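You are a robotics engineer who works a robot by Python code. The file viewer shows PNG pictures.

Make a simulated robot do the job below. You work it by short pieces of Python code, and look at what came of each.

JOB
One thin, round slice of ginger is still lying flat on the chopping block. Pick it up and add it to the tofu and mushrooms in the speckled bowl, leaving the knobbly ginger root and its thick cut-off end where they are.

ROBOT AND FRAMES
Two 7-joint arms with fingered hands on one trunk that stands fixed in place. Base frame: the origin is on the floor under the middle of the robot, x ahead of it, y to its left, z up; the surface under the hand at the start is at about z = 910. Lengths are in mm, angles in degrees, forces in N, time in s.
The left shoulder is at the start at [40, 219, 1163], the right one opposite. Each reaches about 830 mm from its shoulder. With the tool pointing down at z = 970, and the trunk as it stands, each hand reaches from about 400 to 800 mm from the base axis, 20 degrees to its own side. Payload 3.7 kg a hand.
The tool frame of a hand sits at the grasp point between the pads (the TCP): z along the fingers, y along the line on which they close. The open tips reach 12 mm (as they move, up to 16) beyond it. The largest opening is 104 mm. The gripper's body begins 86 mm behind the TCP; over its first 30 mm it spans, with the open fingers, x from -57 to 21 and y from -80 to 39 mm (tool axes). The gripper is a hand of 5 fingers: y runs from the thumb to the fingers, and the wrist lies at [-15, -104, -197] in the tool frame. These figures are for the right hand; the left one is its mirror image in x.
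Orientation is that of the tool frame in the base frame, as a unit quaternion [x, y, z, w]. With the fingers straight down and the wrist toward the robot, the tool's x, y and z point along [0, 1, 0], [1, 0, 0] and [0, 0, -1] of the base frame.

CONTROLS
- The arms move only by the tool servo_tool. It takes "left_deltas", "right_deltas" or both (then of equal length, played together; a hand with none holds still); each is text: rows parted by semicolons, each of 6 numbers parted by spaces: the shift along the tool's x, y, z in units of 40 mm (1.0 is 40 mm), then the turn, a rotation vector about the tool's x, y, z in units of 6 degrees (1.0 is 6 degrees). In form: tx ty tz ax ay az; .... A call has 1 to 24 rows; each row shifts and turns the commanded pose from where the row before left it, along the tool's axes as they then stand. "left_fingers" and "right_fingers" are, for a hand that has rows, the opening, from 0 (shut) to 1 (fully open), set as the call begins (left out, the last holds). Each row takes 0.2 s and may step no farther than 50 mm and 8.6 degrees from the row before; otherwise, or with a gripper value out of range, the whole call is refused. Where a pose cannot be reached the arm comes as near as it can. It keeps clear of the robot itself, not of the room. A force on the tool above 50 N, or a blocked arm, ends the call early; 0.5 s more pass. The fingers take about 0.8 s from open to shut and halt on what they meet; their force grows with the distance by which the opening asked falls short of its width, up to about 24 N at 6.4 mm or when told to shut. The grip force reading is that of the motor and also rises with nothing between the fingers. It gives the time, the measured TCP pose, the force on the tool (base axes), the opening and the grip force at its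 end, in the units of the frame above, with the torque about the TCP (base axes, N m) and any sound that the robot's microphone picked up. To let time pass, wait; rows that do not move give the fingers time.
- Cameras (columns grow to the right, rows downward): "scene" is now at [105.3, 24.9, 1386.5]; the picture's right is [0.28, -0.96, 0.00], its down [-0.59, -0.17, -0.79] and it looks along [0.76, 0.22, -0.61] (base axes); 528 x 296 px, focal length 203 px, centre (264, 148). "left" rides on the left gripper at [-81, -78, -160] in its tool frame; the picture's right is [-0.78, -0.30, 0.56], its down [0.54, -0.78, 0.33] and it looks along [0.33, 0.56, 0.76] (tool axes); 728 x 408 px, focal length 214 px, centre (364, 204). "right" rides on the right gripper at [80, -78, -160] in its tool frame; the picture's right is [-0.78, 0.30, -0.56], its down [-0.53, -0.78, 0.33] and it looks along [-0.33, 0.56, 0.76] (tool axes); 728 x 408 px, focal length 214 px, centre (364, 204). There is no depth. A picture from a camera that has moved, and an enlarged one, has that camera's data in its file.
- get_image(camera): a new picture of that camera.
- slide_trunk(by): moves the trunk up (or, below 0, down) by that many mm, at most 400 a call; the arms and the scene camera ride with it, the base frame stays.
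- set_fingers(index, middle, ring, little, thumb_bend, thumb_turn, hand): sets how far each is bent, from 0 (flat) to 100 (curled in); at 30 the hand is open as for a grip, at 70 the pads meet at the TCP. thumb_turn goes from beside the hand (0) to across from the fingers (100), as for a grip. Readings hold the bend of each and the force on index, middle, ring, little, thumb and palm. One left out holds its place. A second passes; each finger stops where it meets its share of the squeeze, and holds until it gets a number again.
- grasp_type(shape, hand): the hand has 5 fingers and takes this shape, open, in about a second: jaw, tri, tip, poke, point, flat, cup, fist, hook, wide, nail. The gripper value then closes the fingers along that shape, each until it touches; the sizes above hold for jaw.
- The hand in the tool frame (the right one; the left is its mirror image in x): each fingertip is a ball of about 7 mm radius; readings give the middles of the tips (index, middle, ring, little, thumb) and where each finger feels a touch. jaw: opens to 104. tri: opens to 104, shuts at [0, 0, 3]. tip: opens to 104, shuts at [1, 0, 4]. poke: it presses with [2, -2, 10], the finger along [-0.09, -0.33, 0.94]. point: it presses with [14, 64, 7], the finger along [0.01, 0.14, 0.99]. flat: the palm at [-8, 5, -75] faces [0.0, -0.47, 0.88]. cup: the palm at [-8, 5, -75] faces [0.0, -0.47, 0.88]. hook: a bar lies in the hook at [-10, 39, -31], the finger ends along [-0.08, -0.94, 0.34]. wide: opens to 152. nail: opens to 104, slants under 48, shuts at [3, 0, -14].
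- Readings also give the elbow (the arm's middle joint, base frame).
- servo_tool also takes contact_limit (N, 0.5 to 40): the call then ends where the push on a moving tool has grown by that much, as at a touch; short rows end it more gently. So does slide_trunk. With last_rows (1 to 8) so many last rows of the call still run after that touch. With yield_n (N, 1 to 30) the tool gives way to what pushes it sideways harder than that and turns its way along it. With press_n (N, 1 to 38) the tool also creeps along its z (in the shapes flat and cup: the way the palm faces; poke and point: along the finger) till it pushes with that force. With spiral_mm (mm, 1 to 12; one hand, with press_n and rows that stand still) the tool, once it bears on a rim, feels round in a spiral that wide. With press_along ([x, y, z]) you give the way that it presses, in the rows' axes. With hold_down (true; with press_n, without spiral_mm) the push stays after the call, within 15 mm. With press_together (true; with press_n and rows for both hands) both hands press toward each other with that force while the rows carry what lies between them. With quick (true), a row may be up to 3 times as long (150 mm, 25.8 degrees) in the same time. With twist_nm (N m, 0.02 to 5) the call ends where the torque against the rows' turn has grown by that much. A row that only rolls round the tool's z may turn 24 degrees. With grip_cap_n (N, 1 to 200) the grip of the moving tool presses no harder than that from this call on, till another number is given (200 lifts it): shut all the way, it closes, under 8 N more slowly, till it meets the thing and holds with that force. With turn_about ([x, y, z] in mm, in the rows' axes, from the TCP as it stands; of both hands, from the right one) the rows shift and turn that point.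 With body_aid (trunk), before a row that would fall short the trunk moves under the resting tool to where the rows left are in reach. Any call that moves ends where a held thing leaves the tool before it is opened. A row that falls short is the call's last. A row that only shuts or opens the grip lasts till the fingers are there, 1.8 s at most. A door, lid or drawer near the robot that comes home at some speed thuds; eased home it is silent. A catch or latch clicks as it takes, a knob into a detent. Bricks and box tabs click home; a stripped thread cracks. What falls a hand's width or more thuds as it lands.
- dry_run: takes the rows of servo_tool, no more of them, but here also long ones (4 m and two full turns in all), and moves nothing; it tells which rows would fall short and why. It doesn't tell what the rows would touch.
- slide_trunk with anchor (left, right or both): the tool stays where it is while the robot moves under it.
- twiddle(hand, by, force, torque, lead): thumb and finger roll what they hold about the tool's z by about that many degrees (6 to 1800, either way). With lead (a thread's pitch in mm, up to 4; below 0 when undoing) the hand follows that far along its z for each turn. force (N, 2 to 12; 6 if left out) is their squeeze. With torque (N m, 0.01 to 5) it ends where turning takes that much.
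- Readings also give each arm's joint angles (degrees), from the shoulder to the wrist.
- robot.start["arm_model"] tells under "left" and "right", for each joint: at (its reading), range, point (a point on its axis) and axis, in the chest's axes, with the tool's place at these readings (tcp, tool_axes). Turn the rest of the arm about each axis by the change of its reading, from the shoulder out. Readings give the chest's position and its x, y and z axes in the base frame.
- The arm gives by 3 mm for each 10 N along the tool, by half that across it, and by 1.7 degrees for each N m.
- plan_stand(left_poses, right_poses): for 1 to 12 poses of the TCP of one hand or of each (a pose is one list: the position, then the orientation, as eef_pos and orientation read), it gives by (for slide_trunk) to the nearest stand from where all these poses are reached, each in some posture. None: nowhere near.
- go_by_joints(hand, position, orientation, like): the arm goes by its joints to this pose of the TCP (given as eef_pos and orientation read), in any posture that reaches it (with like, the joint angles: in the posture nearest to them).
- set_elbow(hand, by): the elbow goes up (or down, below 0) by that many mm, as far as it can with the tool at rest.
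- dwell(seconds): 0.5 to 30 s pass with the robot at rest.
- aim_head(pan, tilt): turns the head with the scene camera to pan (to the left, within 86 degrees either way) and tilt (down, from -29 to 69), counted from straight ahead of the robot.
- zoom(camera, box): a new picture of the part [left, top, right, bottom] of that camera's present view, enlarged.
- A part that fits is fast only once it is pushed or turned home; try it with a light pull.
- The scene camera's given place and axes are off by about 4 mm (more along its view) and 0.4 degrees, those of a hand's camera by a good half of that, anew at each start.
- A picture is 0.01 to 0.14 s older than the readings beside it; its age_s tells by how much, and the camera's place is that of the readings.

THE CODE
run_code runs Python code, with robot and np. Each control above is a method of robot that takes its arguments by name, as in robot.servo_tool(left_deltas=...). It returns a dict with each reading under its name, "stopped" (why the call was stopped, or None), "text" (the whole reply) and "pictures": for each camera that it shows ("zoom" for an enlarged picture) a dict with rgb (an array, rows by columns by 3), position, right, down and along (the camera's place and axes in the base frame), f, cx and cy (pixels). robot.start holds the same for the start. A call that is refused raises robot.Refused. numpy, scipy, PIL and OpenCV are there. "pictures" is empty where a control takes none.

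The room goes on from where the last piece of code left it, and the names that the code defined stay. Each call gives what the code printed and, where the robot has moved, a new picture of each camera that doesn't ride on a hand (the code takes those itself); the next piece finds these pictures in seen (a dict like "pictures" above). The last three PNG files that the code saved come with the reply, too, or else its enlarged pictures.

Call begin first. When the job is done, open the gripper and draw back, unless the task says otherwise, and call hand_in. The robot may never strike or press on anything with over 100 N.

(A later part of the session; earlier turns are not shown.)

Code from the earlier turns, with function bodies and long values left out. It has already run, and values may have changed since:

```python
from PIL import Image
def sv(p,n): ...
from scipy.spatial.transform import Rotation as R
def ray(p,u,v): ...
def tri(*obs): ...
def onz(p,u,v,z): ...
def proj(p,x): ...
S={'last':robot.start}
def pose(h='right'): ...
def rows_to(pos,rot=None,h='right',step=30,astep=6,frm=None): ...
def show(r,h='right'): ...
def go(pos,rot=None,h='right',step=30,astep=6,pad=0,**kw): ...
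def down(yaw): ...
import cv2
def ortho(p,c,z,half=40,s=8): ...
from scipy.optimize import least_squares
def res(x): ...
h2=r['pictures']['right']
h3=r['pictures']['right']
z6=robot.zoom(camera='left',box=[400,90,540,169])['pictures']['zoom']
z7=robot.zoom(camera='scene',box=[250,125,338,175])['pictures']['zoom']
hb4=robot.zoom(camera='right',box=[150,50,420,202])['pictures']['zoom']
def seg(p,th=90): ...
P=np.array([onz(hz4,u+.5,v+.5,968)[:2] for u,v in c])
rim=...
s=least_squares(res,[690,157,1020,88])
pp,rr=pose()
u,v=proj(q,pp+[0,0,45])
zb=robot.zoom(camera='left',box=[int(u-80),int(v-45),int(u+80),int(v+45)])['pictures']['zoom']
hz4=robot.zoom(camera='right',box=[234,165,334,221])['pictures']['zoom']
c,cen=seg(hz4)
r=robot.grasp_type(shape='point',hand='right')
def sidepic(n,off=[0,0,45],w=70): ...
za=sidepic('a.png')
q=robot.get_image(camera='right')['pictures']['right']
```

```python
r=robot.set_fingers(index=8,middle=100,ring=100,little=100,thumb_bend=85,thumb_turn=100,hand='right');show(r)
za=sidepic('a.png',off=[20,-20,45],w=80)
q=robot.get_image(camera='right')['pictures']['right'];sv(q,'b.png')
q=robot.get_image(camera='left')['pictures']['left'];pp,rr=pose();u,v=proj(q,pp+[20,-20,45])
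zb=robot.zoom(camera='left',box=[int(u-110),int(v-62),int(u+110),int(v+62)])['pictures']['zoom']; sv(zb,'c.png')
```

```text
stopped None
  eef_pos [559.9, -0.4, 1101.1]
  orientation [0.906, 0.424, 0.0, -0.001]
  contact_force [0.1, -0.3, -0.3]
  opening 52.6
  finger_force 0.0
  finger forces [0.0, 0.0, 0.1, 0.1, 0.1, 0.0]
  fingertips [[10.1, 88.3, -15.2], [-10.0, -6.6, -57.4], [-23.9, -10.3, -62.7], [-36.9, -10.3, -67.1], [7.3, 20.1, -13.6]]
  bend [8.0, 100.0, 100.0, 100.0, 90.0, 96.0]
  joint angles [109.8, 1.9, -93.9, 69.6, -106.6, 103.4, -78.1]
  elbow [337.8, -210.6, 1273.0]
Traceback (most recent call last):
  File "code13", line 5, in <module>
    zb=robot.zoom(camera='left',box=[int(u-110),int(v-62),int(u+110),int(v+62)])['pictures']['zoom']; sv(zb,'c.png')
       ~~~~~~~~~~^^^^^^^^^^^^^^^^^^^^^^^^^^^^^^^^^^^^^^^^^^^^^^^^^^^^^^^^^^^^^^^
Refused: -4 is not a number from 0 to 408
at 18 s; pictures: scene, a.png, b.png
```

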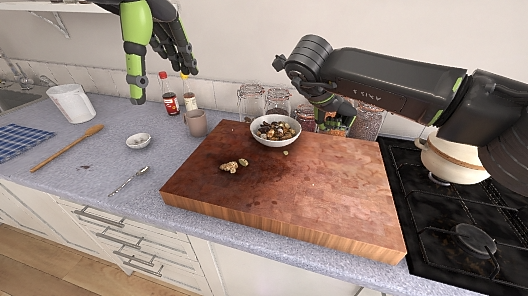

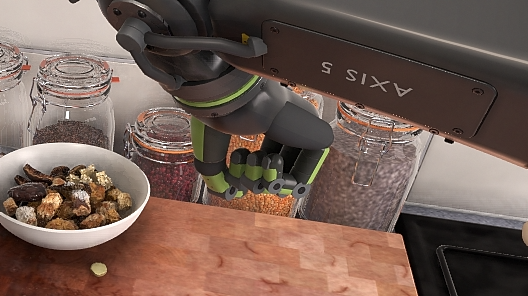

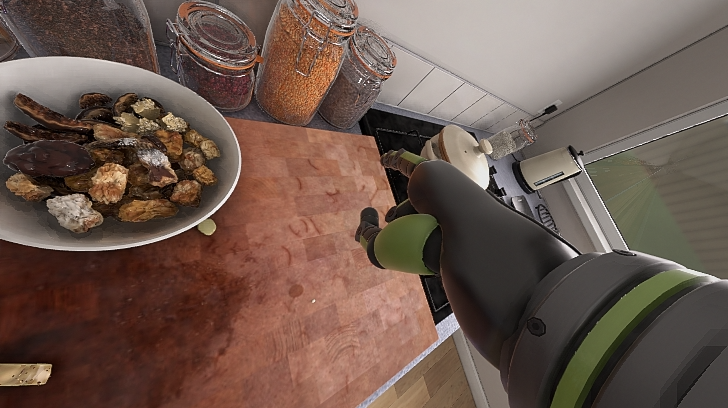

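```python
r=robot.set_fingers(thumb_bend=20,hand='right');show(r)
r=robot.set_fingers(thumb_turn=10,thumb_bend=10,index=5,hand='right');show(r)
za=sidepic('a.png',off=[20,-20,45],w=80)
q=robot.get_image(camera='right')['pictures']['right'];sv(q,'b.png')
zb=robot.zoom(camera='left',box=[420,0,640,124])['pictures']['zoom']; sv(zb,'c.png')
```

```text
stopped None
  eef_pos [559.9, -0.4, 1101.1]
  orientation [0.906, 0.424, 0.0, -0.001]
  contact_force [-0.4, 0.7, 0.4]
  opening 136.4
  finger_force 0.1
  finger forces [0.0, 0.0, 0.0, 0.1, 0.0, 0.0]
  fingertips [[10.1, 88.3, -15.2], [-10.0, -6.6, -57.4], [-23.9, -10.3, -62.7], [-36.9, -10.3, -67.1], [0.5, -62.8, -0.9]]
  bend [8.0, 100.0, 100.0, 100.0, 38.0, 97.0]
  joint angles [109.8, 1.9, -93.9, 69.6, -106.6, 103.4, -78.1]
  elbow [337.8, -210.6, 1273.0]
stopped None
  eef_pos [559.9, -0.4, 1101.1]
  orientation [0.906, 0.424, 0.0, -0.001]
  contact_force [0.0, -0.8, -1.0]
  opening 154.4
  finger_force 0.0
  finger forces [0.0, 0.1, 0.0, 0.0, 0.0, 0.1]
  fingertips [[11.4, 91.2, -17.9], [-10.0, -6.6, -57.4], [-23.9, -10.3, -62.7], [-36.9, -10.3, -67.1], [43.6, -74.6, -13.3]]
  bend [6.0, 100.0, 100.0, 100.0, 13.0, 73.0]
  joint angles [109.8, 1.9, -93.9, 69.6, -106.6, 103.4, -78.1]
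  elbow [337.8, -210.6, 1273.0]
at 21 s; pictures: scene, a.png, b.png, c.png
```

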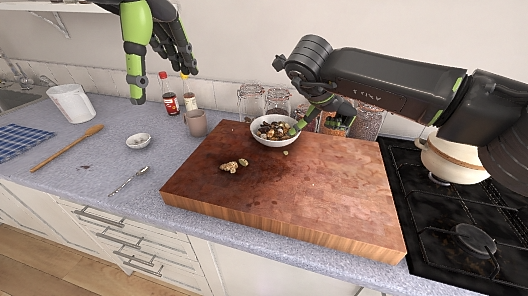

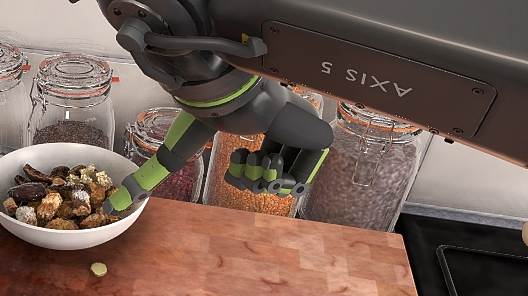

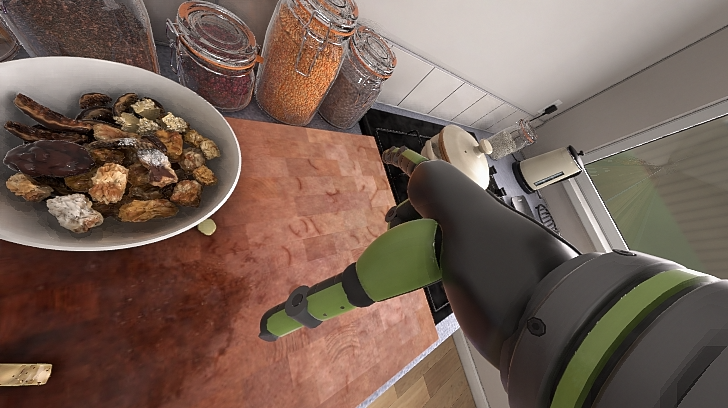

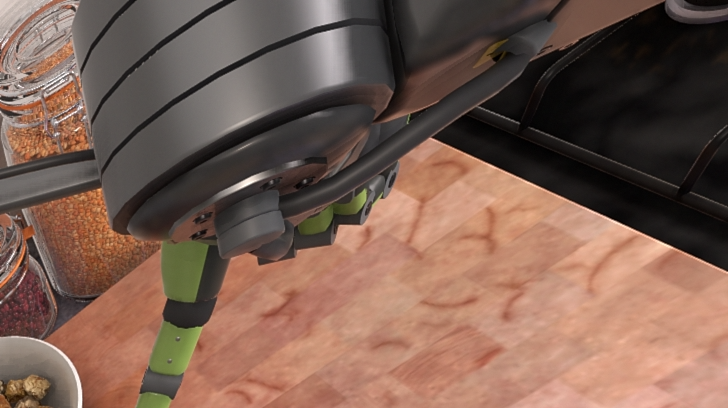

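```python
r=robot.set_fingers(thumb_turn=60,thumb_bend=10,index=5,hand='right');show(r)
Rd=down(30)*R.from_euler('x',12,degrees=True)
def tipw(i=0):
    pp,rr=pose();return pp+rr.apply(S['last']['right_fingertips'][i])
tip=np.array(S['last']['right_fingertips'][0])
rad=np.array([np.cos(np.radians(38)),np.sin(np.radians(38)),0])
SL=np.array([627,104,968.])
t1=SL-45*rad+[0,0,120]; t2=SL-45*rad+[0,0,45]; t3=SL+[0,0,5]; t4=SL-70*rad+[0,0,5]
P=[t-Rd.apply(tip) for t in (t1,t2,t3,t4)];print(np.round(P))
rows=rows_to(P[0],Rd,astep=9,step=50)
for a,b in zip(P,P[1:]): rows+=rows_to(b,Rd,frm=(a,Rd),step=50)
d=robot.dry_run(right_deltas=';'.join(rows));print(d['text'])
```

```text
stopped None
  eef_pos [559.9, -0.4, 1101.1]
  orientation [0.906, 0.424, 0.0, -0.001]
  contact_force [-0.3, -0.8, 0.8]
  opening 153.8
  finger_force 0.1
  finger forces [0.0, 0.1, 0.0, 0.0, 0.1, 0.0]
  fingertips [[11.4, 91.2, -17.9], [-10.0, -6.6, -57.4], [-23.9, -10.3, -62.7], [-36.9, -10.3, -67.1], [60.2, -70.7, -19.0]]
  bend [6.0, 100.0, 100.0, 100.0, 17.0, 57.0]
  joint angles [109.8, 1.9, -93.9, 69.6, -106.6, 103.4, -78.1]
  elbow [337.8, -210.6, 1273.0]
[[ 517.   20. 1089.]
 [ 517.   20. 1014.]
 [ 552.   48.  974.]
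 [ 497.    5.  974.]]
every row is in reach
right fingertips at the last pose, as now bent (base frame): [[573.0, 61.0, 973.0], [507.0, -2.0, 1031.0], [513.0, -15.0, 1037.0], [520.0, -25.0, 1041.0], [411.0, 24.0, 1007.0]]
at 22 s; pictures: scene
```

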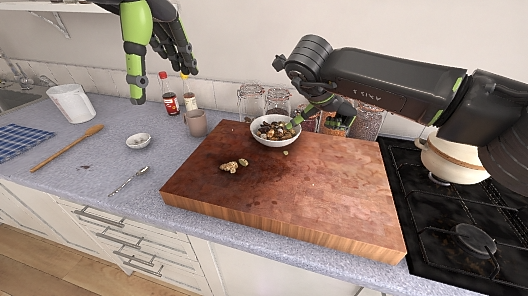

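```python
r=go(P[0],Rd,step=25)
r=go(P[1],Rd,step=15,pad=2,contact_limit=6)
r=robot.dwell(seconds=0.6);show(r);print(tipw())
def zoomat(cam,x,w,n=None):
    q=robot.get_image(camera=cam)['pictures'][cam]
    H,W=q['rgb'].shape[:2];h=w*H/W
    u,v=proj(q,x);u=np.clip(u,w,W-w);v=np.clip(v,h,H-h)
    z=robot.zoom(camera=cam,box=[int(u-w),int(v-h),int(u+w),int(v+h)])['pictures']['zoom']
    if n: sv(z,n)
    return z
ha=zoomat('right',(SL+tipw())/2,70,'a.png');print(proj(ha,tipw()),proj(ha,SL))
sa=zoomat('scene',SL+[-30,-20,30],50,'b.png');print(proj(sa,tipw()),proj(sa,SL))
la=zoomat('left',SL+[-30,-20,30],60,'c.png');print(proj(la,tipw()),proj(la,SL))
```

```text
stopped None
  eef_pos [518.2, 21.0, 1089.3]
  orientation [0.497, 0.862, -0.088, -0.049]
  contact_force [-0.4, -0.3, -0.8]
  opening 154.9
  finger_force 0.1
  finger forces [0.0, 0.1, 0.1, 0.0, 0.0, 0.0]
  fingertips [[11.4, 91.2, -17.9], [-10.0, -6.6, -57.4], [-23.9, -10.3, -62.7], [-36.9, -10.3, -67.1], [58.9, -72.4, -19.5]]
  bend [6.0, 100.0, 100.0, 100.0, 13.0, 57.0]
  joint angles [103.4, 15.1, -83.5, 80.9, -94.1, 81.5, -142.8]
  elbow [339.8, -282.6, 1242.5]
stopped None
  eef_pos [514.2, 20.0, 1015.0]
  orientation [0.498, 0.861, -0.091, -0.053]
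  contact_force [0.1, 0.1, 0.3]
  opening 155.8
  finger_force 0.0
  finger forces [0.0, 0.0, 0.0, 0.1, 0.0, 0.0]
  fingertips [[11.4, 91.2, -17.9], [-10.0, -6.6, -57.4], [-23.9, -10.3, -62.7], [-36.9, -10.3, -67.1], [60.0, -72.9, -19.5]]
  bend [6.0, 100.0, 100.0, 100.0, 12.0, 57.0]
  joint angles [96.7, 16.8, -87.6, 85.9, -100.0, 75.6, -139.0]
  elbow [347.7, -292.8, 1205.6]
stopped None
  eef_pos [514.3, 20.0, 1015.3]
  orientation [0.498, 0.861, -0.091, -0.053]
  contact_force [-0.5, 0.3, -0.1]
  opening 155.8
  finger_force 0.1
  finger forces [0.1, 0.1, 0.0, 0.1, 0.0, 0.1]
  fingertips [[11.4, 91.2, -17.9], [-10.0, -6.6, -57.4], [-23.9, -10.3, -62.7], [-36.9, -10.3, -67.1], [60.0, -72.9, -19.5]]
  bend [6.0, 100.0, 100.0, 100.0, 12.0, 57.0]
  joint angles [96.8, 16.8, -87.6, 85.9, -100.0, 75.6, -139.0]
  elbow [347.7, -292.8, 1205.6]
[ 589.16817291   76.21429847 1013.7127592 ]
[392.75029805 255.48438065] [341.058906   166.84042184]
[278.98814487 140.79430862] [238.8624526  154.58065436]
[390.27353004 184.27722444] [302.44901272 232.87699395]
at 29 s; pictures: scene, a.png, b.png, c.png
```

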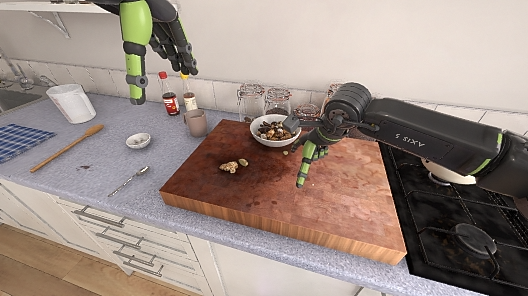

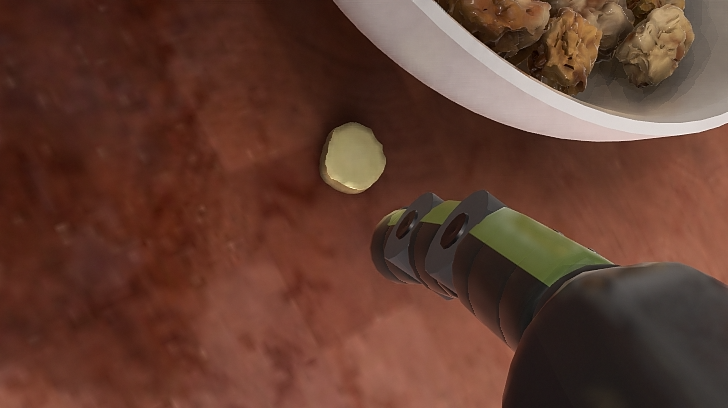

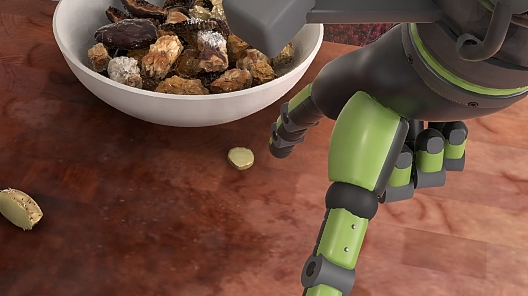

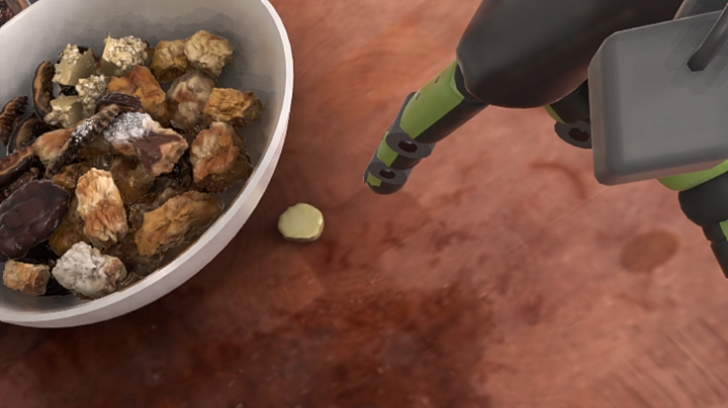

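```python
tt=tri((ha,403,250),(sa,280,146),(la,383,179));ss=tri((ha,*seg(ha)[1]) if 0 else (ha,355,157),(sa,240,156),(la,301,221))
print(tt,tipw(),ss, ss[0]-tt[0]+tipw())
print(onz(ha,355,157,968))
# light touch on the free block
def tipgo(t,**kw):
    pp,rr=pose();return go(pp+np.array(t)-tipw(),Rd,**kw)
r=tipgo([585,70,985],step=10,contact_limit=3)
r=tipgo([585,70,962],step=1.2,contact_limit=1.5)
r=robot.dwell(seconds=0.6);show(r);print(tipw())
```

```text
(array([ 600.7,   76. , 1002.7]), [1.2, 1.3, 1.3]) [ 589.16817291   76.21429847 1013.7127592 ] (array([633.4, 103.5, 965. ]), [2.2, 2.5, 2.4]) [621.86817291 103.71429847 976.0127592 ]
[632.51750123 104.83761921 968.        ]
stopped None
  eef_pos [511.3, 13.0, 985.3]
  orientation [0.498, 0.861, -0.091, -0.052]
  contact_force [-0.4, 0.0, -0.2]
  opening 155.9
  finger_force 0.2
  finger forces [0.0, 0.0, 0.0, 0.0, 0.0, 0.0]
  fingertips [[11.4, 91.2, -17.9], [-10.0, -6.6, -57.4], [-23.9, -10.3, -62.7], [-36.9, -10.3, -67.1], [60.0, -72.9, -19.5]]
  bend [6.0, 100.0, 100.0, 100.0, 11.0, 57.0]
  joint angles [94.2, 18.4, -89.3, 88.7, -102.7, 73.3, -137.4]
  elbow [345.1, -298.3, 1189.7]
stopped stopped in row 12 (right hand): the force on the tool changed by as much as was asked; the commanded pose now lies on the row's line, as far along as the tool got
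  eef_pos [511.7, 14.0, 975.5]
  orientation [0.498, 0.861, -0.089, -0.052]
  contact_force [-0.7, -0.9, 0.2]
  opening 156.3
  finger_force 0.5
  finger forces [1.1, 0.0, 0.0, 0.0, 0.1, 0.0]
  fingertips [[11.4, 91.2, -17.9], [-10.0, -6.6, -57.4], [-23.9, -10.3, -62.7], [-36.9, -10.3, -67.1], [59.5, -73.9, -20.4]]
  bend [3.0, 100.0, 100.0, 100.0, 11.0, 57.0]
  joint angles [93.2, 18.5, -89.9, 88.9, -103.9, 72.2, -137.0]
  elbow [347.0, -297.8, 1184.3]
stopped None
  eef_pos [510.9, 13.4, 975.0]
  orientation [0.497, 0.861, -0.092, -0.053]
  contact_force [0.0, 0.5, 0.6]
  opening 158.5
  finger_force 0.2
  finger forces [0.1, 0.0, 0.1, 0.0, 0.0, 0.0]
  fingertips [[9.9, 92.4, -21.4], [-10.0, -6.6, -57.4], [-23.9, -10.3, -62.7], [-36.9, -10.3, -67.1], [59.5, -73.9, -20.4]]
  bend [1.0, 100.0, 100.0, 100.0, 11.0, 57.0]
  joint angles [93.2, 18.4, -89.9, 88.8, -103.8, 72.3, -137.0]
  elbow [345.5, -298.5, 1185.5]
[588.0690192   69.40632151 976.40158003]
at 34 s; pictures: scene
```

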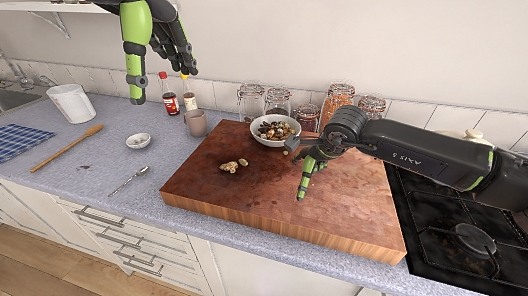

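```python
hb=zoomat('right',(SL+tipw())/2,70,'a.png');print(proj(hb,tipw()),proj(hb,SL))
print(seg(hb)[1], onz(hb,*seg(hb)[1],973), onz(ha,355,157,973),onz(ha,345,162,973))
r=tipgo([588,72,992],step=8)
r=robot.set_fingers(index=0,hand='right');show(r)
r=tipgo([615,97,990],step=5,contact_limit=3)
r=robot.dwell(seconds=0.6);show(r);print(tipw())
hc=zoomat('right',tipw(),60,'b.png');print(proj(hc,tipw()))
lc=zoomat('left',tipw(),50,'c.png');print(proj(lc,tipw()))
```

```text
[354.47711896 305.08533425] [379.20008856 117.09935641]
(393.04426912119214, 97.59116809116809) [628.07651109 105.65810605 973.        ] [628.09120889 103.98817686 973.        ] [624.4825194  103.82711326 973.        ]
stopped None
  eef_pos [509.1, 15.0, 991.5]
  orientation [0.497, 0.861, -0.092, -0.053]
  contact_force [0.3, -0.2, -0.2]
  opening 157.1
  finger_force 0.1
  finger forces [0.1, 0.1, 0.0, 0.0, 0.0, 0.0]
  fingertips [[10.7, 92.3, -18.4], [-10.0, -6.6, -57.4], [-23.9, -10.3, -62.7], [-36.9, -10.3, -67.1], [59.5, -73.9, -20.4]]
  bend [4.0, 100.0, 100.0, 100.0, 11.0, 57.0]
  joint angles [94.6, 18.0, -89.0, 88.4, -102.4, 73.7, -137.4]
  elbow [349.2, -298.5, 1189.9]
stopped None
  eef_pos [509.0, 15.0, 991.4]
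  orientation [0.497, 0.861, -0.092, -0.053]
  contact_force [-0.6, -0.1, -1.1]
  opening 161.2
  finger_force 0.1
  finger forces [0.1, 0.0, 0.1, 0.1, 0.0, 0.0]
  fingertips [[11.6, 95.6, -25.0], [-10.0, -6.6, -57.4], [-23.9, -10.3, -62.7], [-36.9, -10.3, -67.1], [59.5, -73.9, -20.4]]
  bend [0.0, 100.0, 100.0, 100.0, 11.0, 57.0]
  joint angles [94.6, 18.0, -89.0, 88.4, -102.4, 73.7, -137.4]
  elbow [349.2, -298.5, 1189.9]
stopped None
  eef_pos [537.6, 39.6, 984.1]
  orientation [0.497, 0.861, -0.087, -0.054]
  contact_force [-0.5, -1.0, 0.1]
  opening 161.2
  finger_force 0.1
  finger forces [0.0, 0.0, 0.0, 0.0, 0.0, 0.0]
  fingertips [[11.6, 95.6, -25.0], [-10.0, -6.6, -57.4], [-23.9, -10.3, -62.7], [-36.9, -10.3, -67.1], [59.5, -73.9, -20.4]]
  bend [0.0, 100.0, 100.0, 100.0, 11.0, 57.0]
  joint angles [93.6, 12.4, -89.0, 78.7, -102.1, 71.9, -141.4]
  elbow [353.5, -267.0, 1188.4]
stopped None
  eef_pos [537.4, 39.5, 983.8]
  orientation [0.499, 0.861, -0.086, -0.054]
  contact_force [-0.4, 0.2, -0.6]
  opening 161.2
  finger_force 0.2
  finger forces [0.1, 0.0, 0.0, 0.0, 0.0, 0.0]
  fingertips [[11.6, 95.6, -25.0], [-10.0, -6.6, -57.4], [-23.9, -10.3, -62.7], [-36.9, -10.3, -67.1], [59.5, -73.9, -20.4]]
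  bend [0.0, 100.0, 100.0, 100.0, 11.0, 57.0]
  joint angles [93.6, 12.5, -89.0, 78.8, -102.2, 71.9, -141.3]
  elbow [353.5, -267.0, 1188.4]
[617.31589732  98.5304443  989.07029423]
[369.06216227 208.50302405]
[368.73450393 209.21744419]
at 38 s; pictures: scene, a.png, b.png, c.png
```

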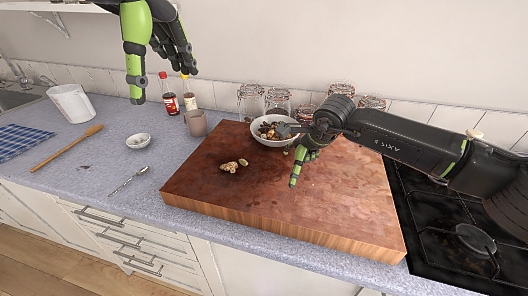

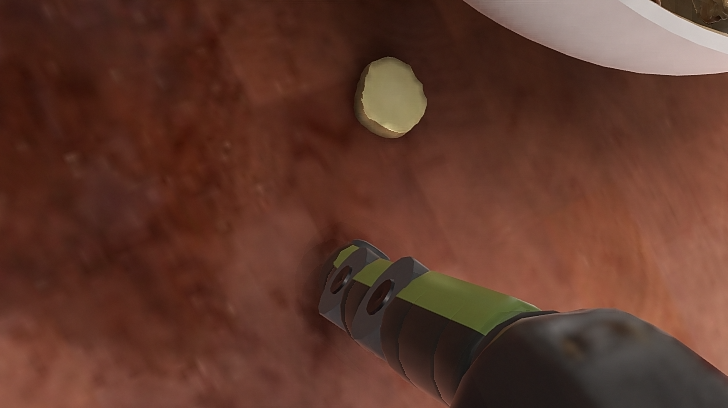

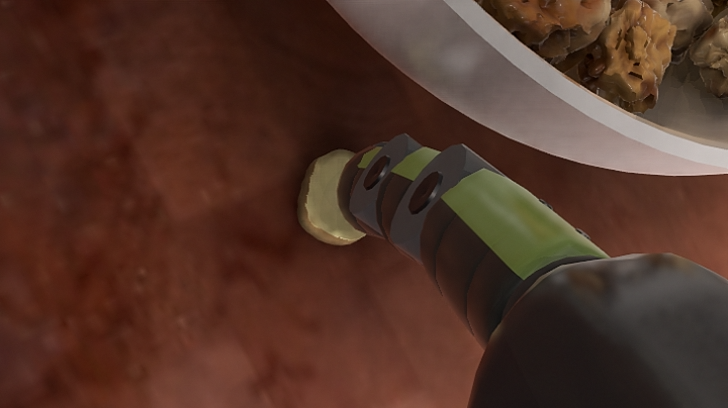

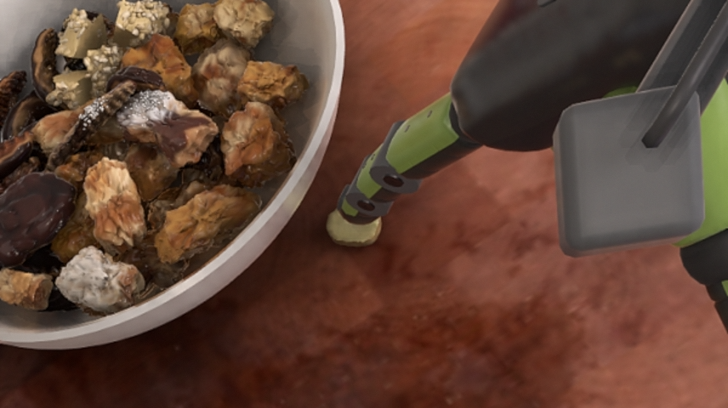

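```python
T=tipw()
for zt in (971,973,975):
    for q,tp,sp in ((hc,(377,187),(346,193)),(lc,(359,203),(354,226))):
        off=proj(q,T)-np.array(tp)
        print(zt,onz(q,*(np.array(sp)+off),zt).round(1))
print(T)
print(tri((hc,377,187),(lc,359,203)),tri((hc,346,193),(lc,354,226)))
sc=zoomat('scene',T,40,'a.png');print(proj(sc,T))
```

```text
971 [626.7 101.5 971. ]
971 [623.8 101.9 971. ]
973 [624.9 101.3 973. ]
973 [622.3 102.1 973. ]
975 [623.1 101.1 975. ]
975 [620.9 102.4 975. ]
[617.31589732  98.5304443  989.07029423]
(array([618.2, 100.6, 992.9]), [0.6, 0.6]) (array([622.8, 103.8, 979.3]), [0.5, 0.5])
[269.21014557 152.95794695]
at 38 s; pictures: a.png
```

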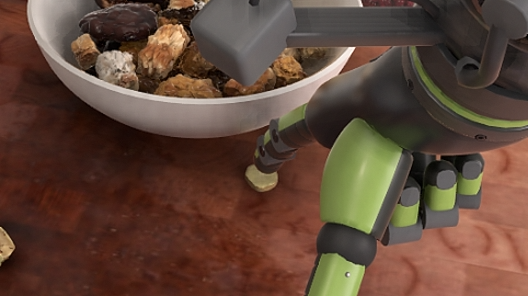

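```python
def rel(d,**kw):
    pp,rr=pose();return go(pp+np.array(d,float),rr,**kw)
r=rel([6.5,3.7,-4],step=3,contact_limit=3)
r=robot.dwell(seconds=0.5);show(r);print(tipw())
r=rel([0,0,-12],step=0.8,contact_limit=2.0)
r=robot.dwell(seconds=0.6);show(r);print(tipw())
hc=zoomat('right',tipw(),60,'a.png');print(proj(hc,tipw()))
lc=zoomat('left',tipw(),50,'b.png');print(proj(lc,tipw()))
sc=zoomat('scene',tipw(),40,'c.png')
```

```text
stopped None
  eef_pos [543.5, 41.6, 980.5]
  orientation [0.499, 0.861, -0.086, -0.054]
  contact_force [-0.4, -0.4, -0.3]
  opening 161.2
  finger_force 0.0
  finger forces [0.1, 0.0, 0.1, 0.1, 0.0, 0.0]
  fingertips [[11.6, 95.6, -25.0], [-10.0, -6.6, -57.4], [-23.9, -10.3, -62.7], [-36.9, -10.3, -67.1], [59.5, -73.9, -20.4]]
  bend [0.0, 100.0, 100.0, 100.0, 11.0, 57.0]
  joint angles [93.1, 11.4, -89.1, 76.4, -102.2, 71.4, -142.6]
  elbow [353.6, -261.6, 1183.2]
stopped None
  eef_pos [543.4, 41.7, 980.6]
  orientation [0.499, 0.861, -0.086, -0.054]
  contact_force [-0.7, 0.1, -0.4]
  opening 161.2
  finger_force 0.1
  finger forces [0.0, 0.0, 0.0, 0.1, 0.1, 0.0]
  fingertips [[11.6, 95.6, -25.0], [-10.0, -6.6, -57.4], [-23.9, -10.3, -62.7], [-36.9, -10.3, -67.1], [59.5, -73.9, -20.4]]
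  bend [0.0, 100.0, 100.0, 100.0, 11.0, 57.0]
  joint angles [93.1, 11.4, -89.1, 76.5, -102.2, 71.4, -142.5]
  elbow [353.6, -261.6, 1183.2]
[623.31589732 100.7304443  985.87029423]
stopped stopped in row 14 (right hand): the force on the tool changed by as much as was asked; the commanded pose now lies on the row's line, as far along as the tool got
  eef_pos [543.2, 42.6, 972.7]
  orientation [0.498, 0.862, -0.082, -0.051]
  contact_force [0.1, 0.5, 1.9]
  opening 160.5
  finger_force 0.6
  finger forces [1.8, 0.1, 0.1, 0.1, 0.0, 0.0]
  fingertips [[11.7, 94.5, -24.3], [-10.0, -6.6, -57.4], [-23.9, -10.3, -62.7], [-36.9, -10.3, -67.1], [59.5, -73.9, -20.4]]
  bend [1.0, 100.0, 100.0, 100.0, 11.0, 57.0]
  joint angles [92.3, 11.6, -89.6, 77.1, -103.4, 70.1, -141.8]
  elbow [353.6, -263.5, 1179.8]
stopped None
  eef_pos [543.8, 42.1, 973.1]
  orientation [0.497, 0.862, -0.087, -0.051]
  contact_force [-1.3, -1.0, 0.8]
  opening 161.8
  finger_force 1.0
  finger forces [1.9, 0.0, 0.0, 0.0, 0.0, 0.1]
  fingertips [[10.8, 95.8, -25.4], [-10.0, -6.6, -57.4], [-23.9, -10.3, -62.7], [-36.9, -10.3, -67.1], [59.5, -73.9, -20.4]]
  bend [0.0, 100.0, 100.0, 100.0, 11.0, 57.0]
  joint angles [92.4, 11.3, -89.7, 76.7, -103.2, 70.6, -142.0]
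  elbow [355.1, -262.4, 1181.6]
[624.03507918 101.00273249 978.7780432 ]
[365.08133582 205.16635879]
[366.70519892 210.74124099]
at 44 s; pictures: scene, a.png, b.png, c.png
```

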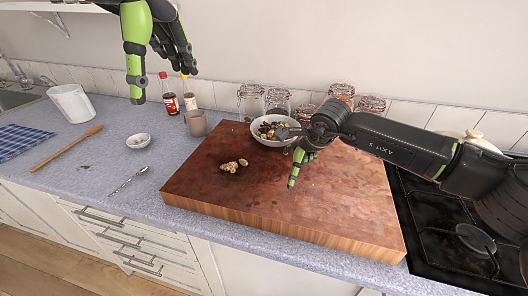

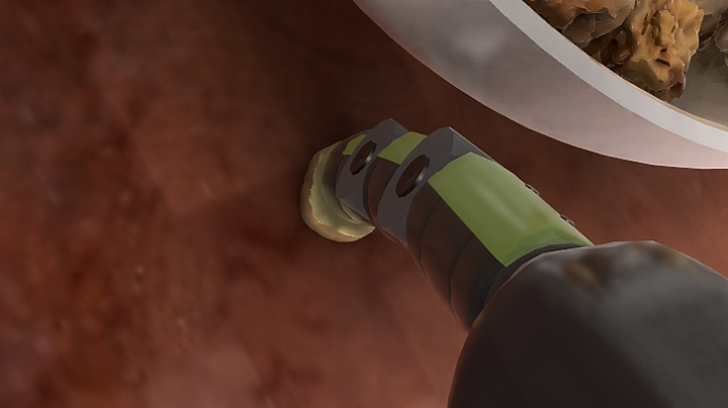

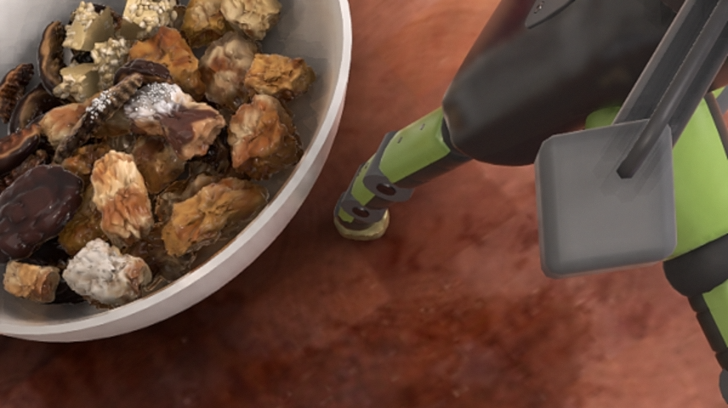

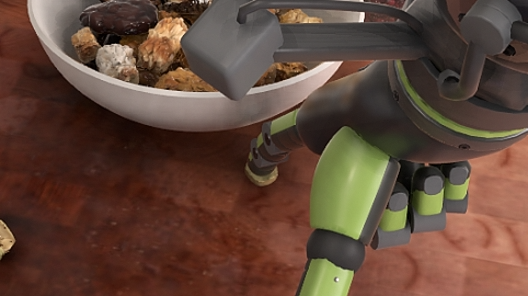

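```python
pp,rr=pose();pa=[float(x) for x in rr.inv().apply([0,0,-1])]
r=rel(-20*rad,step=2,press_n=2,press_along=pa)
print(tipw())
hc=zoomat('right',tipw(),60,'a.png')
lc=zoomat('left',tipw(),50,'b.png')
```

```text
stopped None
  eef_pos [528.3, 30.5, 971.2]
  orientation [0.498, 0.862, -0.084, -0.05]
  contact_force [-0.1, 0.5, 1.6]
  opening 160.6
  finger_force 1.0
  finger forces [1.6, 0.0, 0.0, 0.1, 0.1, 0.0]
  fingertips [[11.9, 94.5, -22.7], [-10.0, -6.6, -57.4], [-23.9, -10.3, -62.7], [-36.9, -10.3, -67.1], [59.5, -73.9, -20.4]]
  bend [1.0, 100.0, 100.0, 100.0, 11.0, 57.0]
  joint angles [92.5, 14.8, -90.1, 83.1, -104.3, 70.8, -138.9]
  elbow [354.9, -280.0, 1181.0]
[606.50284988  89.28882155 975.11646925]
at 46 s; pictures: scene, a.png, b.png
```

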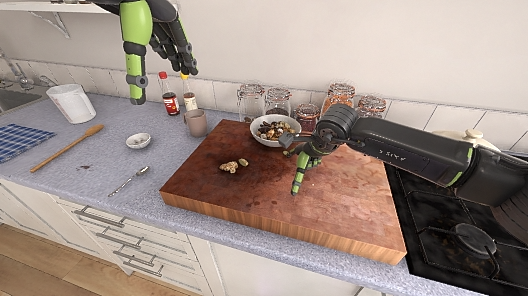

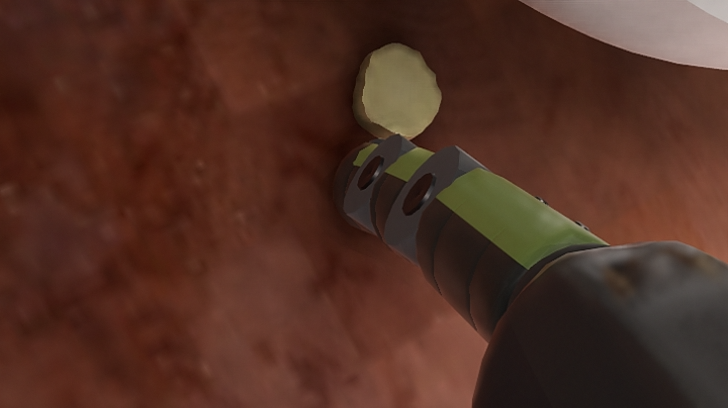

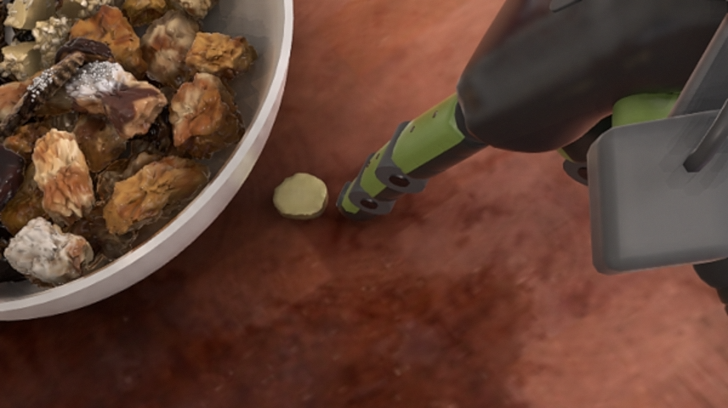

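```python
T=tipw();print(proj(hc,T),proj(lc,T))
for q,tp,sp in ((hc,(375,186),(401,91)),(lc,(355,201),(300,194))):
    off=proj(q,T)-np.array(tp)
    print(off,onz(q,*(np.array(sp)+off),972).round(1),onz(q,*sp,972).round(1))
r=rel([0,0,13],step=5)
r=robot.dwell(seconds=0.5);show(r);print(tipw())
hc=zoomat('right',[620,102,972],60,'a.png');c,cen=seg(hc,80);print(cen,onz(hc,*cen,972),proj(hc,tipw()))
Image.fromarray(ortho(hc,(624,102),972,40,6)).save('b.png')
```

```text
[369.1263885  206.02050748] [369.78281174 206.00939469]
[-5.8736115  20.02050748] [625.3 102.5 972. ] [628.9 105.3 972. ]
[14.78281174  5.00939469] [624.  100.5 972. ] [629.4 103.1 972. ]
stopped None
  eef_pos [527.8, 29.0, 981.6]
  orientation [0.498, 0.861, -0.09, -0.053]
  contact_force [-0.4, 0.6, 1.3]
  opening 161.5
  finger_force 0.1
  finger forces [0.1, 0.0, 0.1, 0.1, 0.0, 0.0]
  fingertips [[11.5, 96.9, -24.6], [-10.0, -6.6, -57.4], [-23.9, -10.3, -62.7], [-36.9, -10.3, -67.1], [59.5, -73.9, -20.4]]
  bend [0.0, 100.0, 100.0, 100.0, 11.0, 58.0]
  joint angles [93.6, 14.4, -89.3, 82.0, -102.5, 72.3, -140.0]
  elbow [351.3, -279.7, 1186.9]
stopped None
  eef_pos [527.8, 29.2, 981.4]
  orientation [0.498, 0.861, -0.09, -0.053]
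  contact_force [0.4, 0.0, 0.4]
  opening 161.5
  finger_force 0.0
  finger forces [0.0, 0.0, 0.1, 0.0, 0.0, 0.0]
  fingertips [[11.5, 96.9, -24.6], [-10.0, -6.6, -57.4], [-23.9, -10.3, -62.7], [-36.9, -10.3, -67.1], [59.5, -73.9, -20.4]]
  bend [0.0, 100.0, 100.0, 100.0, 11.0, 58.0]
  joint angles [93.6, 14.4, -89.3, 82.0, -102.5, 72.2, -140.0]
  elbow [351.0, -279.4, 1187.6]
[608.67012239  88.96126246 985.35408814]
(541.6215386467613, 264.20597559996787) [654.53789977  77.12130717 972.        ] [398.80137952 263.9286086 ]
at 48 s; pictures: scene, a.png, b.png
```

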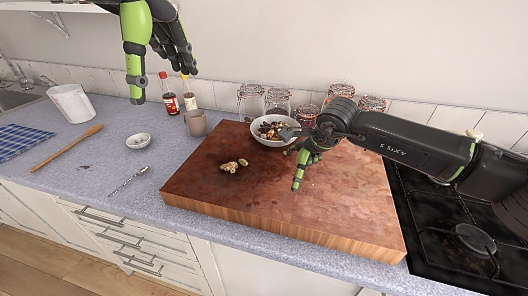

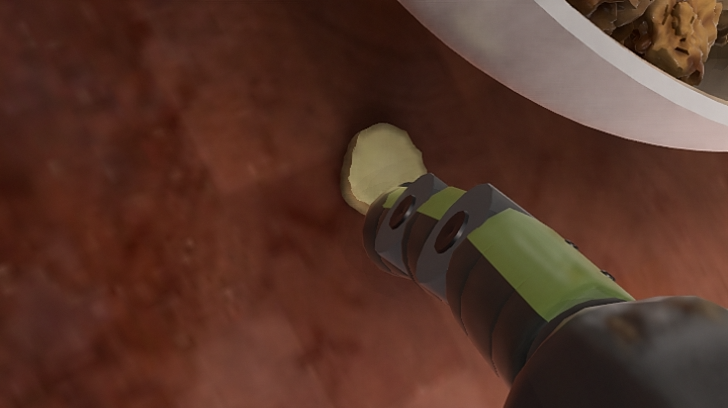

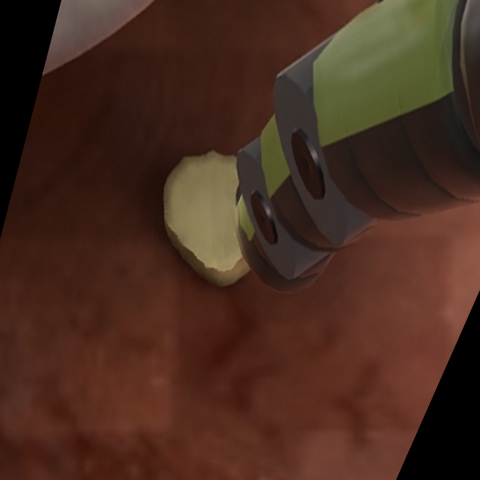

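```python
def tiprel(t,**kw): return rel(np.array(t)-tipw(),**kw)
r=tiprel([610,116,987],step=4,contact_limit=2.5)
r=tiprel([623,121,984],step=2,contact_limit=2.0)
r=robot.dwell(seconds=0.5);show(r);print(tipw())
hc=zoomat('right',tipw(),60,'a.png')
lc=zoomat('left',tipw(),50,'b.png')
sc=zoomat('scene',tipw(),40,'c.png')
```

```text
stopped None
  eef_pos [528.2, 57.9, 984.5]
  orientation [0.498, 0.861, -0.09, -0.053]
  contact_force [-0.2, 0.2, -0.8]
  opening 161.5
  finger_force 0.1
  finger forces [0.1, 0.0, 0.0, 0.0, 0.0, 0.1]
  fingertips [[11.5, 96.9, -24.6], [-10.0, -6.6, -57.4], [-23.9, -10.3, -62.7], [-36.9, -10.3, -67.1], [59.5, -73.9, -20.4]]
  bend [0.0, 100.0, 100.0, 100.0, 11.0, 58.0]
  joint angles [93.9, 9.7, -89.3, 78.0, -102.5, 72.5, -139.4]
  elbow [353.2, -252.3, 1187.2]
stopped None
  eef_pos [544.0, 61.5, 979.7]
  orientation [0.498, 0.861, -0.09, -0.054]
  contact_force [0.0, 0.6, -0.5]
  opening 161.5
  finger_force 0.1
  finger forces [0.0, 0.0, 0.0, 0.0, 0.0, 0.1]
  fingertips [[11.5, 96.9, -24.6], [-10.0, -6.6, -57.4], [-23.9, -10.3, -62.7], [-36.9, -10.3, -67.1], [59.7, -74.1, -21.3]]
  bend [0.0, 100.0, 100.0, 100.0, 11.0, 58.0]
  joint angles [93.2, 7.9, -89.3, 73.3, -102.2, 71.6, -142.3]
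  elbow [354.7, -243.6, 1184.0]
stopped None
  eef_pos [544.0, 61.6, 980.0]
  orientation [0.498, 0.861, -0.09, -0.053]
  contact_force [-0.4, 1.3, 0.2]
  opening 161.5
  finger_force 0.1
  finger forces [0.1, 0.0, 0.0, 0.1, 0.0, 0.0]
  fingertips [[11.5, 96.9, -24.6], [-10.0, -6.6, -57.4], [-23.9, -10.3, -62.7], [-36.9, -10.3, -67.1], [59.7, -74.1, -21.3]]
  bend [0.0, 100.0, 100.0, 100.0, 11.0, 58.0]
  joint angles [93.2, 7.9, -89.3, 73.3, -102.2, 71.6, -142.2]
  elbow [354.7, -243.6, 1184.0]
[624.87012239 121.36126246 983.95408814]
at 53 s; pictures: scene, a.png, b.png, c.png
```

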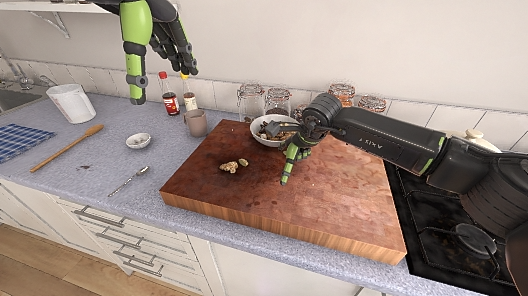

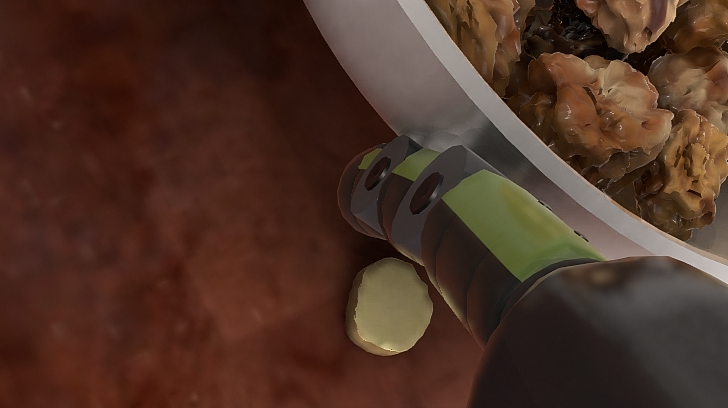

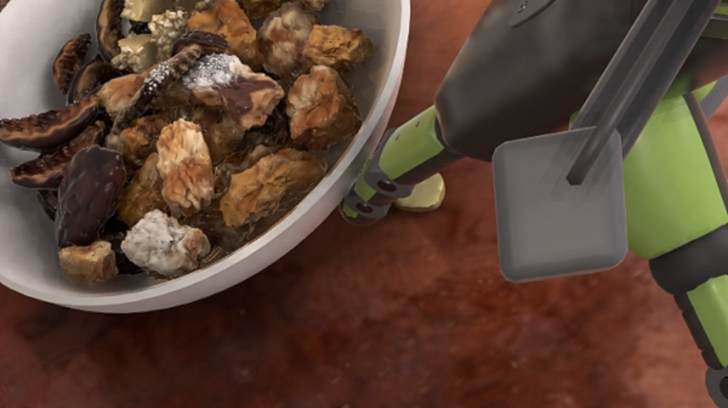

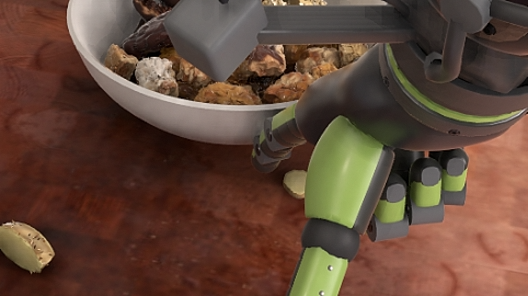

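```python
r=rel([-1.2,-0.5,-9.5],step=0.8,contact_limit=1.5)
r=robot.dwell(seconds=0.5);show(r);print(tipw())
r=rel([0.5,-18,0],step=1.5,contact_limit=4)
r=robot.dwell(seconds=0.5);show(r);print(tipw())
hc=zoomat('right',tipw(),60,'a.png')
lc=zoomat('left',tipw(),50,'b.png')
sc=zoomat('scene',tipw(),40,'c.png')
```

```text
stopped None
  eef_pos [543.4, 60.3, 970.2]
  orientation [0.497, 0.862, -0.088, -0.053]
  contact_force [-0.4, -0.2, 1.2]
  opening 161.5
  finger_force 0.7
  finger forces [1.1, 0.0, 0.1, 0.0, 0.0, 0.0]
  fingertips [[11.5, 96.9, -24.6], [-10.0, -6.6, -57.4], [-23.9, -10.3, -62.7], [-36.9, -10.3, -67.1], [59.7, -74.1, -21.3]]
  bend [0.0, 100.0, 100.0, 100.0, 11.0, 58.0]
  joint angles [92.3, 8.1, -89.9, 73.7, -103.0, 70.6, -141.8]
  elbow [358.9, -244.2, 1179.2]
stopped None
  eef_pos [543.5, 60.3, 970.3]
  orientation [0.497, 0.862, -0.088, -0.053]
  contact_force [-0.2, -0.3, 1.6]
  opening 160.6
  finger_force 0.3
  finger forces [1.0, 0.0, 0.1, 0.0, 0.0, 0.0]
  fingertips [[11.0, 95.1, -24.5], [-10.0, -6.6, -57.4], [-23.9, -10.3, -62.7], [-36.9, -10.3, -67.1], [59.7, -74.1, -21.3]]
  bend [1.0, 100.0, 100.0, 100.0, 11.0, 58.0]
  joint angles [92.3, 8.1, -89.9, 73.8, -103.1, 70.6, -141.8]
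  elbow [358.9, -244.2, 1179.2]
[622.9201294  118.92203605 974.899993  ]
stopped None
  eef_pos [542.9, 44.2, 970.3]
  orientation [0.497, 0.862, -0.088, -0.053]
  contact_force [-0.1, 1.1, 2.6]
  opening 160.6
  finger_force 1.1
  finger forces [2.1, 0.1, 0.0, 0.0, 0.1, 0.0]
  fingertips [[12.0, 95.6, -23.1], [-10.0, -6.6, -57.4], [-23.9, -10.3, -62.7], [-36.9, -10.3, -67.1], [59.7, -74.1, -21.3]]
  bend [0.0, 100.0, 100.0, 100.0, 11.0, 58.0]
  joint angles [92.4, 11.0, -89.8, 76.3, -103.0, 70.5, -142.1]
  elbow [354.2, -258.7, 1180.0]
stopped None
  eef_pos [543.5, 43.3, 970.2]
  orientation [0.497, 0.861, -0.091, -0.053]
  contact_force [-0.1, 1.1, -0.6]
  opening 164.8
  finger_force 0.1
  finger forces [0.0, 0.1, 0.1, 0.0, 0.0, 0.0]
  fingertips [[10.5, 98.8, -28.2], [-10.0, -6.6, -57.4], [-23.9, -10.3, -62.7], [-36.9, -10.3, -67.1], [59.7, -74.1, -21.3]]
  bend [0.0, 100.0, 100.0, 100.0, 11.0, 58.0]
  joint angles [92.3, 11.0, -89.9, 76.2, -102.9, 70.7, -142.2]
  elbow [356.6, -259.0, 1179.1]
[627.02859298 103.65330091 977.08354726]
at 60 s; pictures: scene, a.png, b.png, c.png
```

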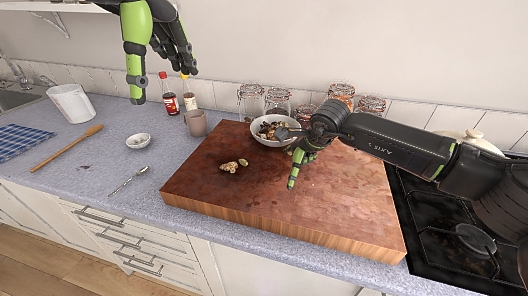

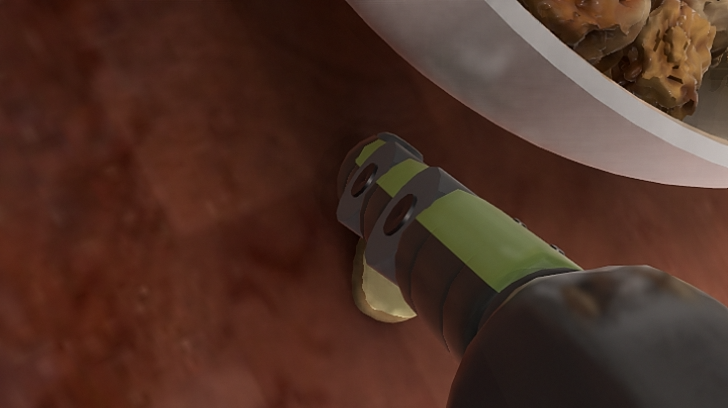

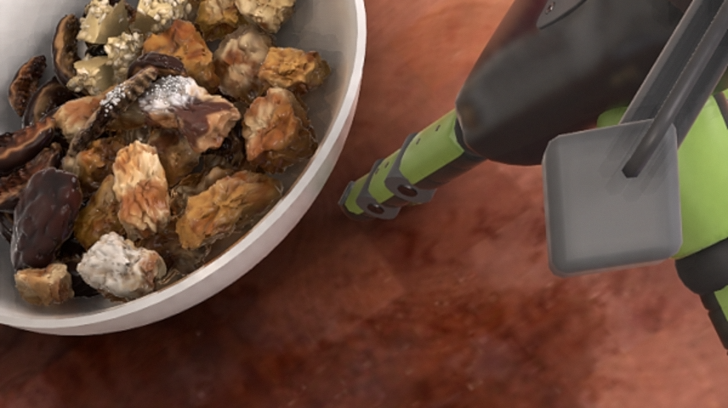

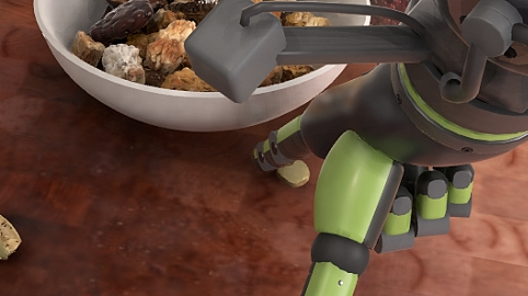

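```python
TIP=np.array([11.3,96.3,-25.3])
def tipm():
    pp,rr=pose();return pp+rr.apply(TIP)
print(tipm(),onz(hc,398,270,972)-[3.6,2.8,0], proj(hc,tipm()))
print(onz(sc,293,171,972), proj(sc,tipm()))
r=rel([0,-15,0],step=1.5,contact_limit=4)
r=robot.dwell(seconds=0.5);show(r);print(tipm())
hc=zoomat('right',tipm(),60,'a.png')
sc=zoomat('scene',tipm(),40,'c.png')
Image.fromarray(ortho(hc,tipm()[:2]+[3.6,2.8],972,40,6)).save('b.png')
```

```text
[623.98454223 102.82144444 974.77232035] [627.48517286  89.07818038 972.        ] [351.61611907 221.3235846 ]
[621.95005386  89.58385701 972.        ] [267.81663599 159.46492017]
stopped None
  eef_pos [543.4, 28.3, 969.2]
  orientation [0.497, 0.861, -0.089, -0.053]
  contact_force [0.1, -0.3, 0.7]
  opening 164.0
  finger_force 0.1
  finger forces [0.4, 0.0, 0.1, 0.1, 0.1, 0.1]
  fingertips [[12.2, 98.9, -26.7], [-10.0, -6.6, -57.4], [-23.9, -10.3, -62.7], [-36.9, -10.3, -67.1], [59.7, -74.1, -21.3]]
  bend [0.0, 100.0, 100.0, 100.0, 11.0, 58.0]
  joint angles [92.2, 13.4, -89.9, 78.1, -102.8, 70.5, -142.8]
  elbow [351.1, -271.9, 1178.9]
stopped None
  eef_pos [543.5, 28.1, 969.1]
  orientation [0.497, 0.861, -0.091, -0.053]
  contact_force [0.3, -0.3, 0.9]
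  opening 166.3
  finger_force 0.0
  finger forces [0.0, 0.0, 0.0, 0.0, 0.0, 0.0]
  fingertips [[11.9, 100.3, -30.6], [-10.0, -6.6, -57.4], [-23.9, -10.3, -62.7], [-36.9, -10.3, -67.1], [59.7, -74.1, -21.3]]
  bend [0.0, 100.0, 100.0, 100.0, 11.0, 58.0]
  joint angles [92.2, 13.4, -89.9, 78.1, -102.8, 70.5, -142.8]
  elbow [351.1, -271.9, 1178.9]
[623.98454223  87.62144444 973.67232035]
at 63 s; pictures: scene, a.png, c.png, b.png
```

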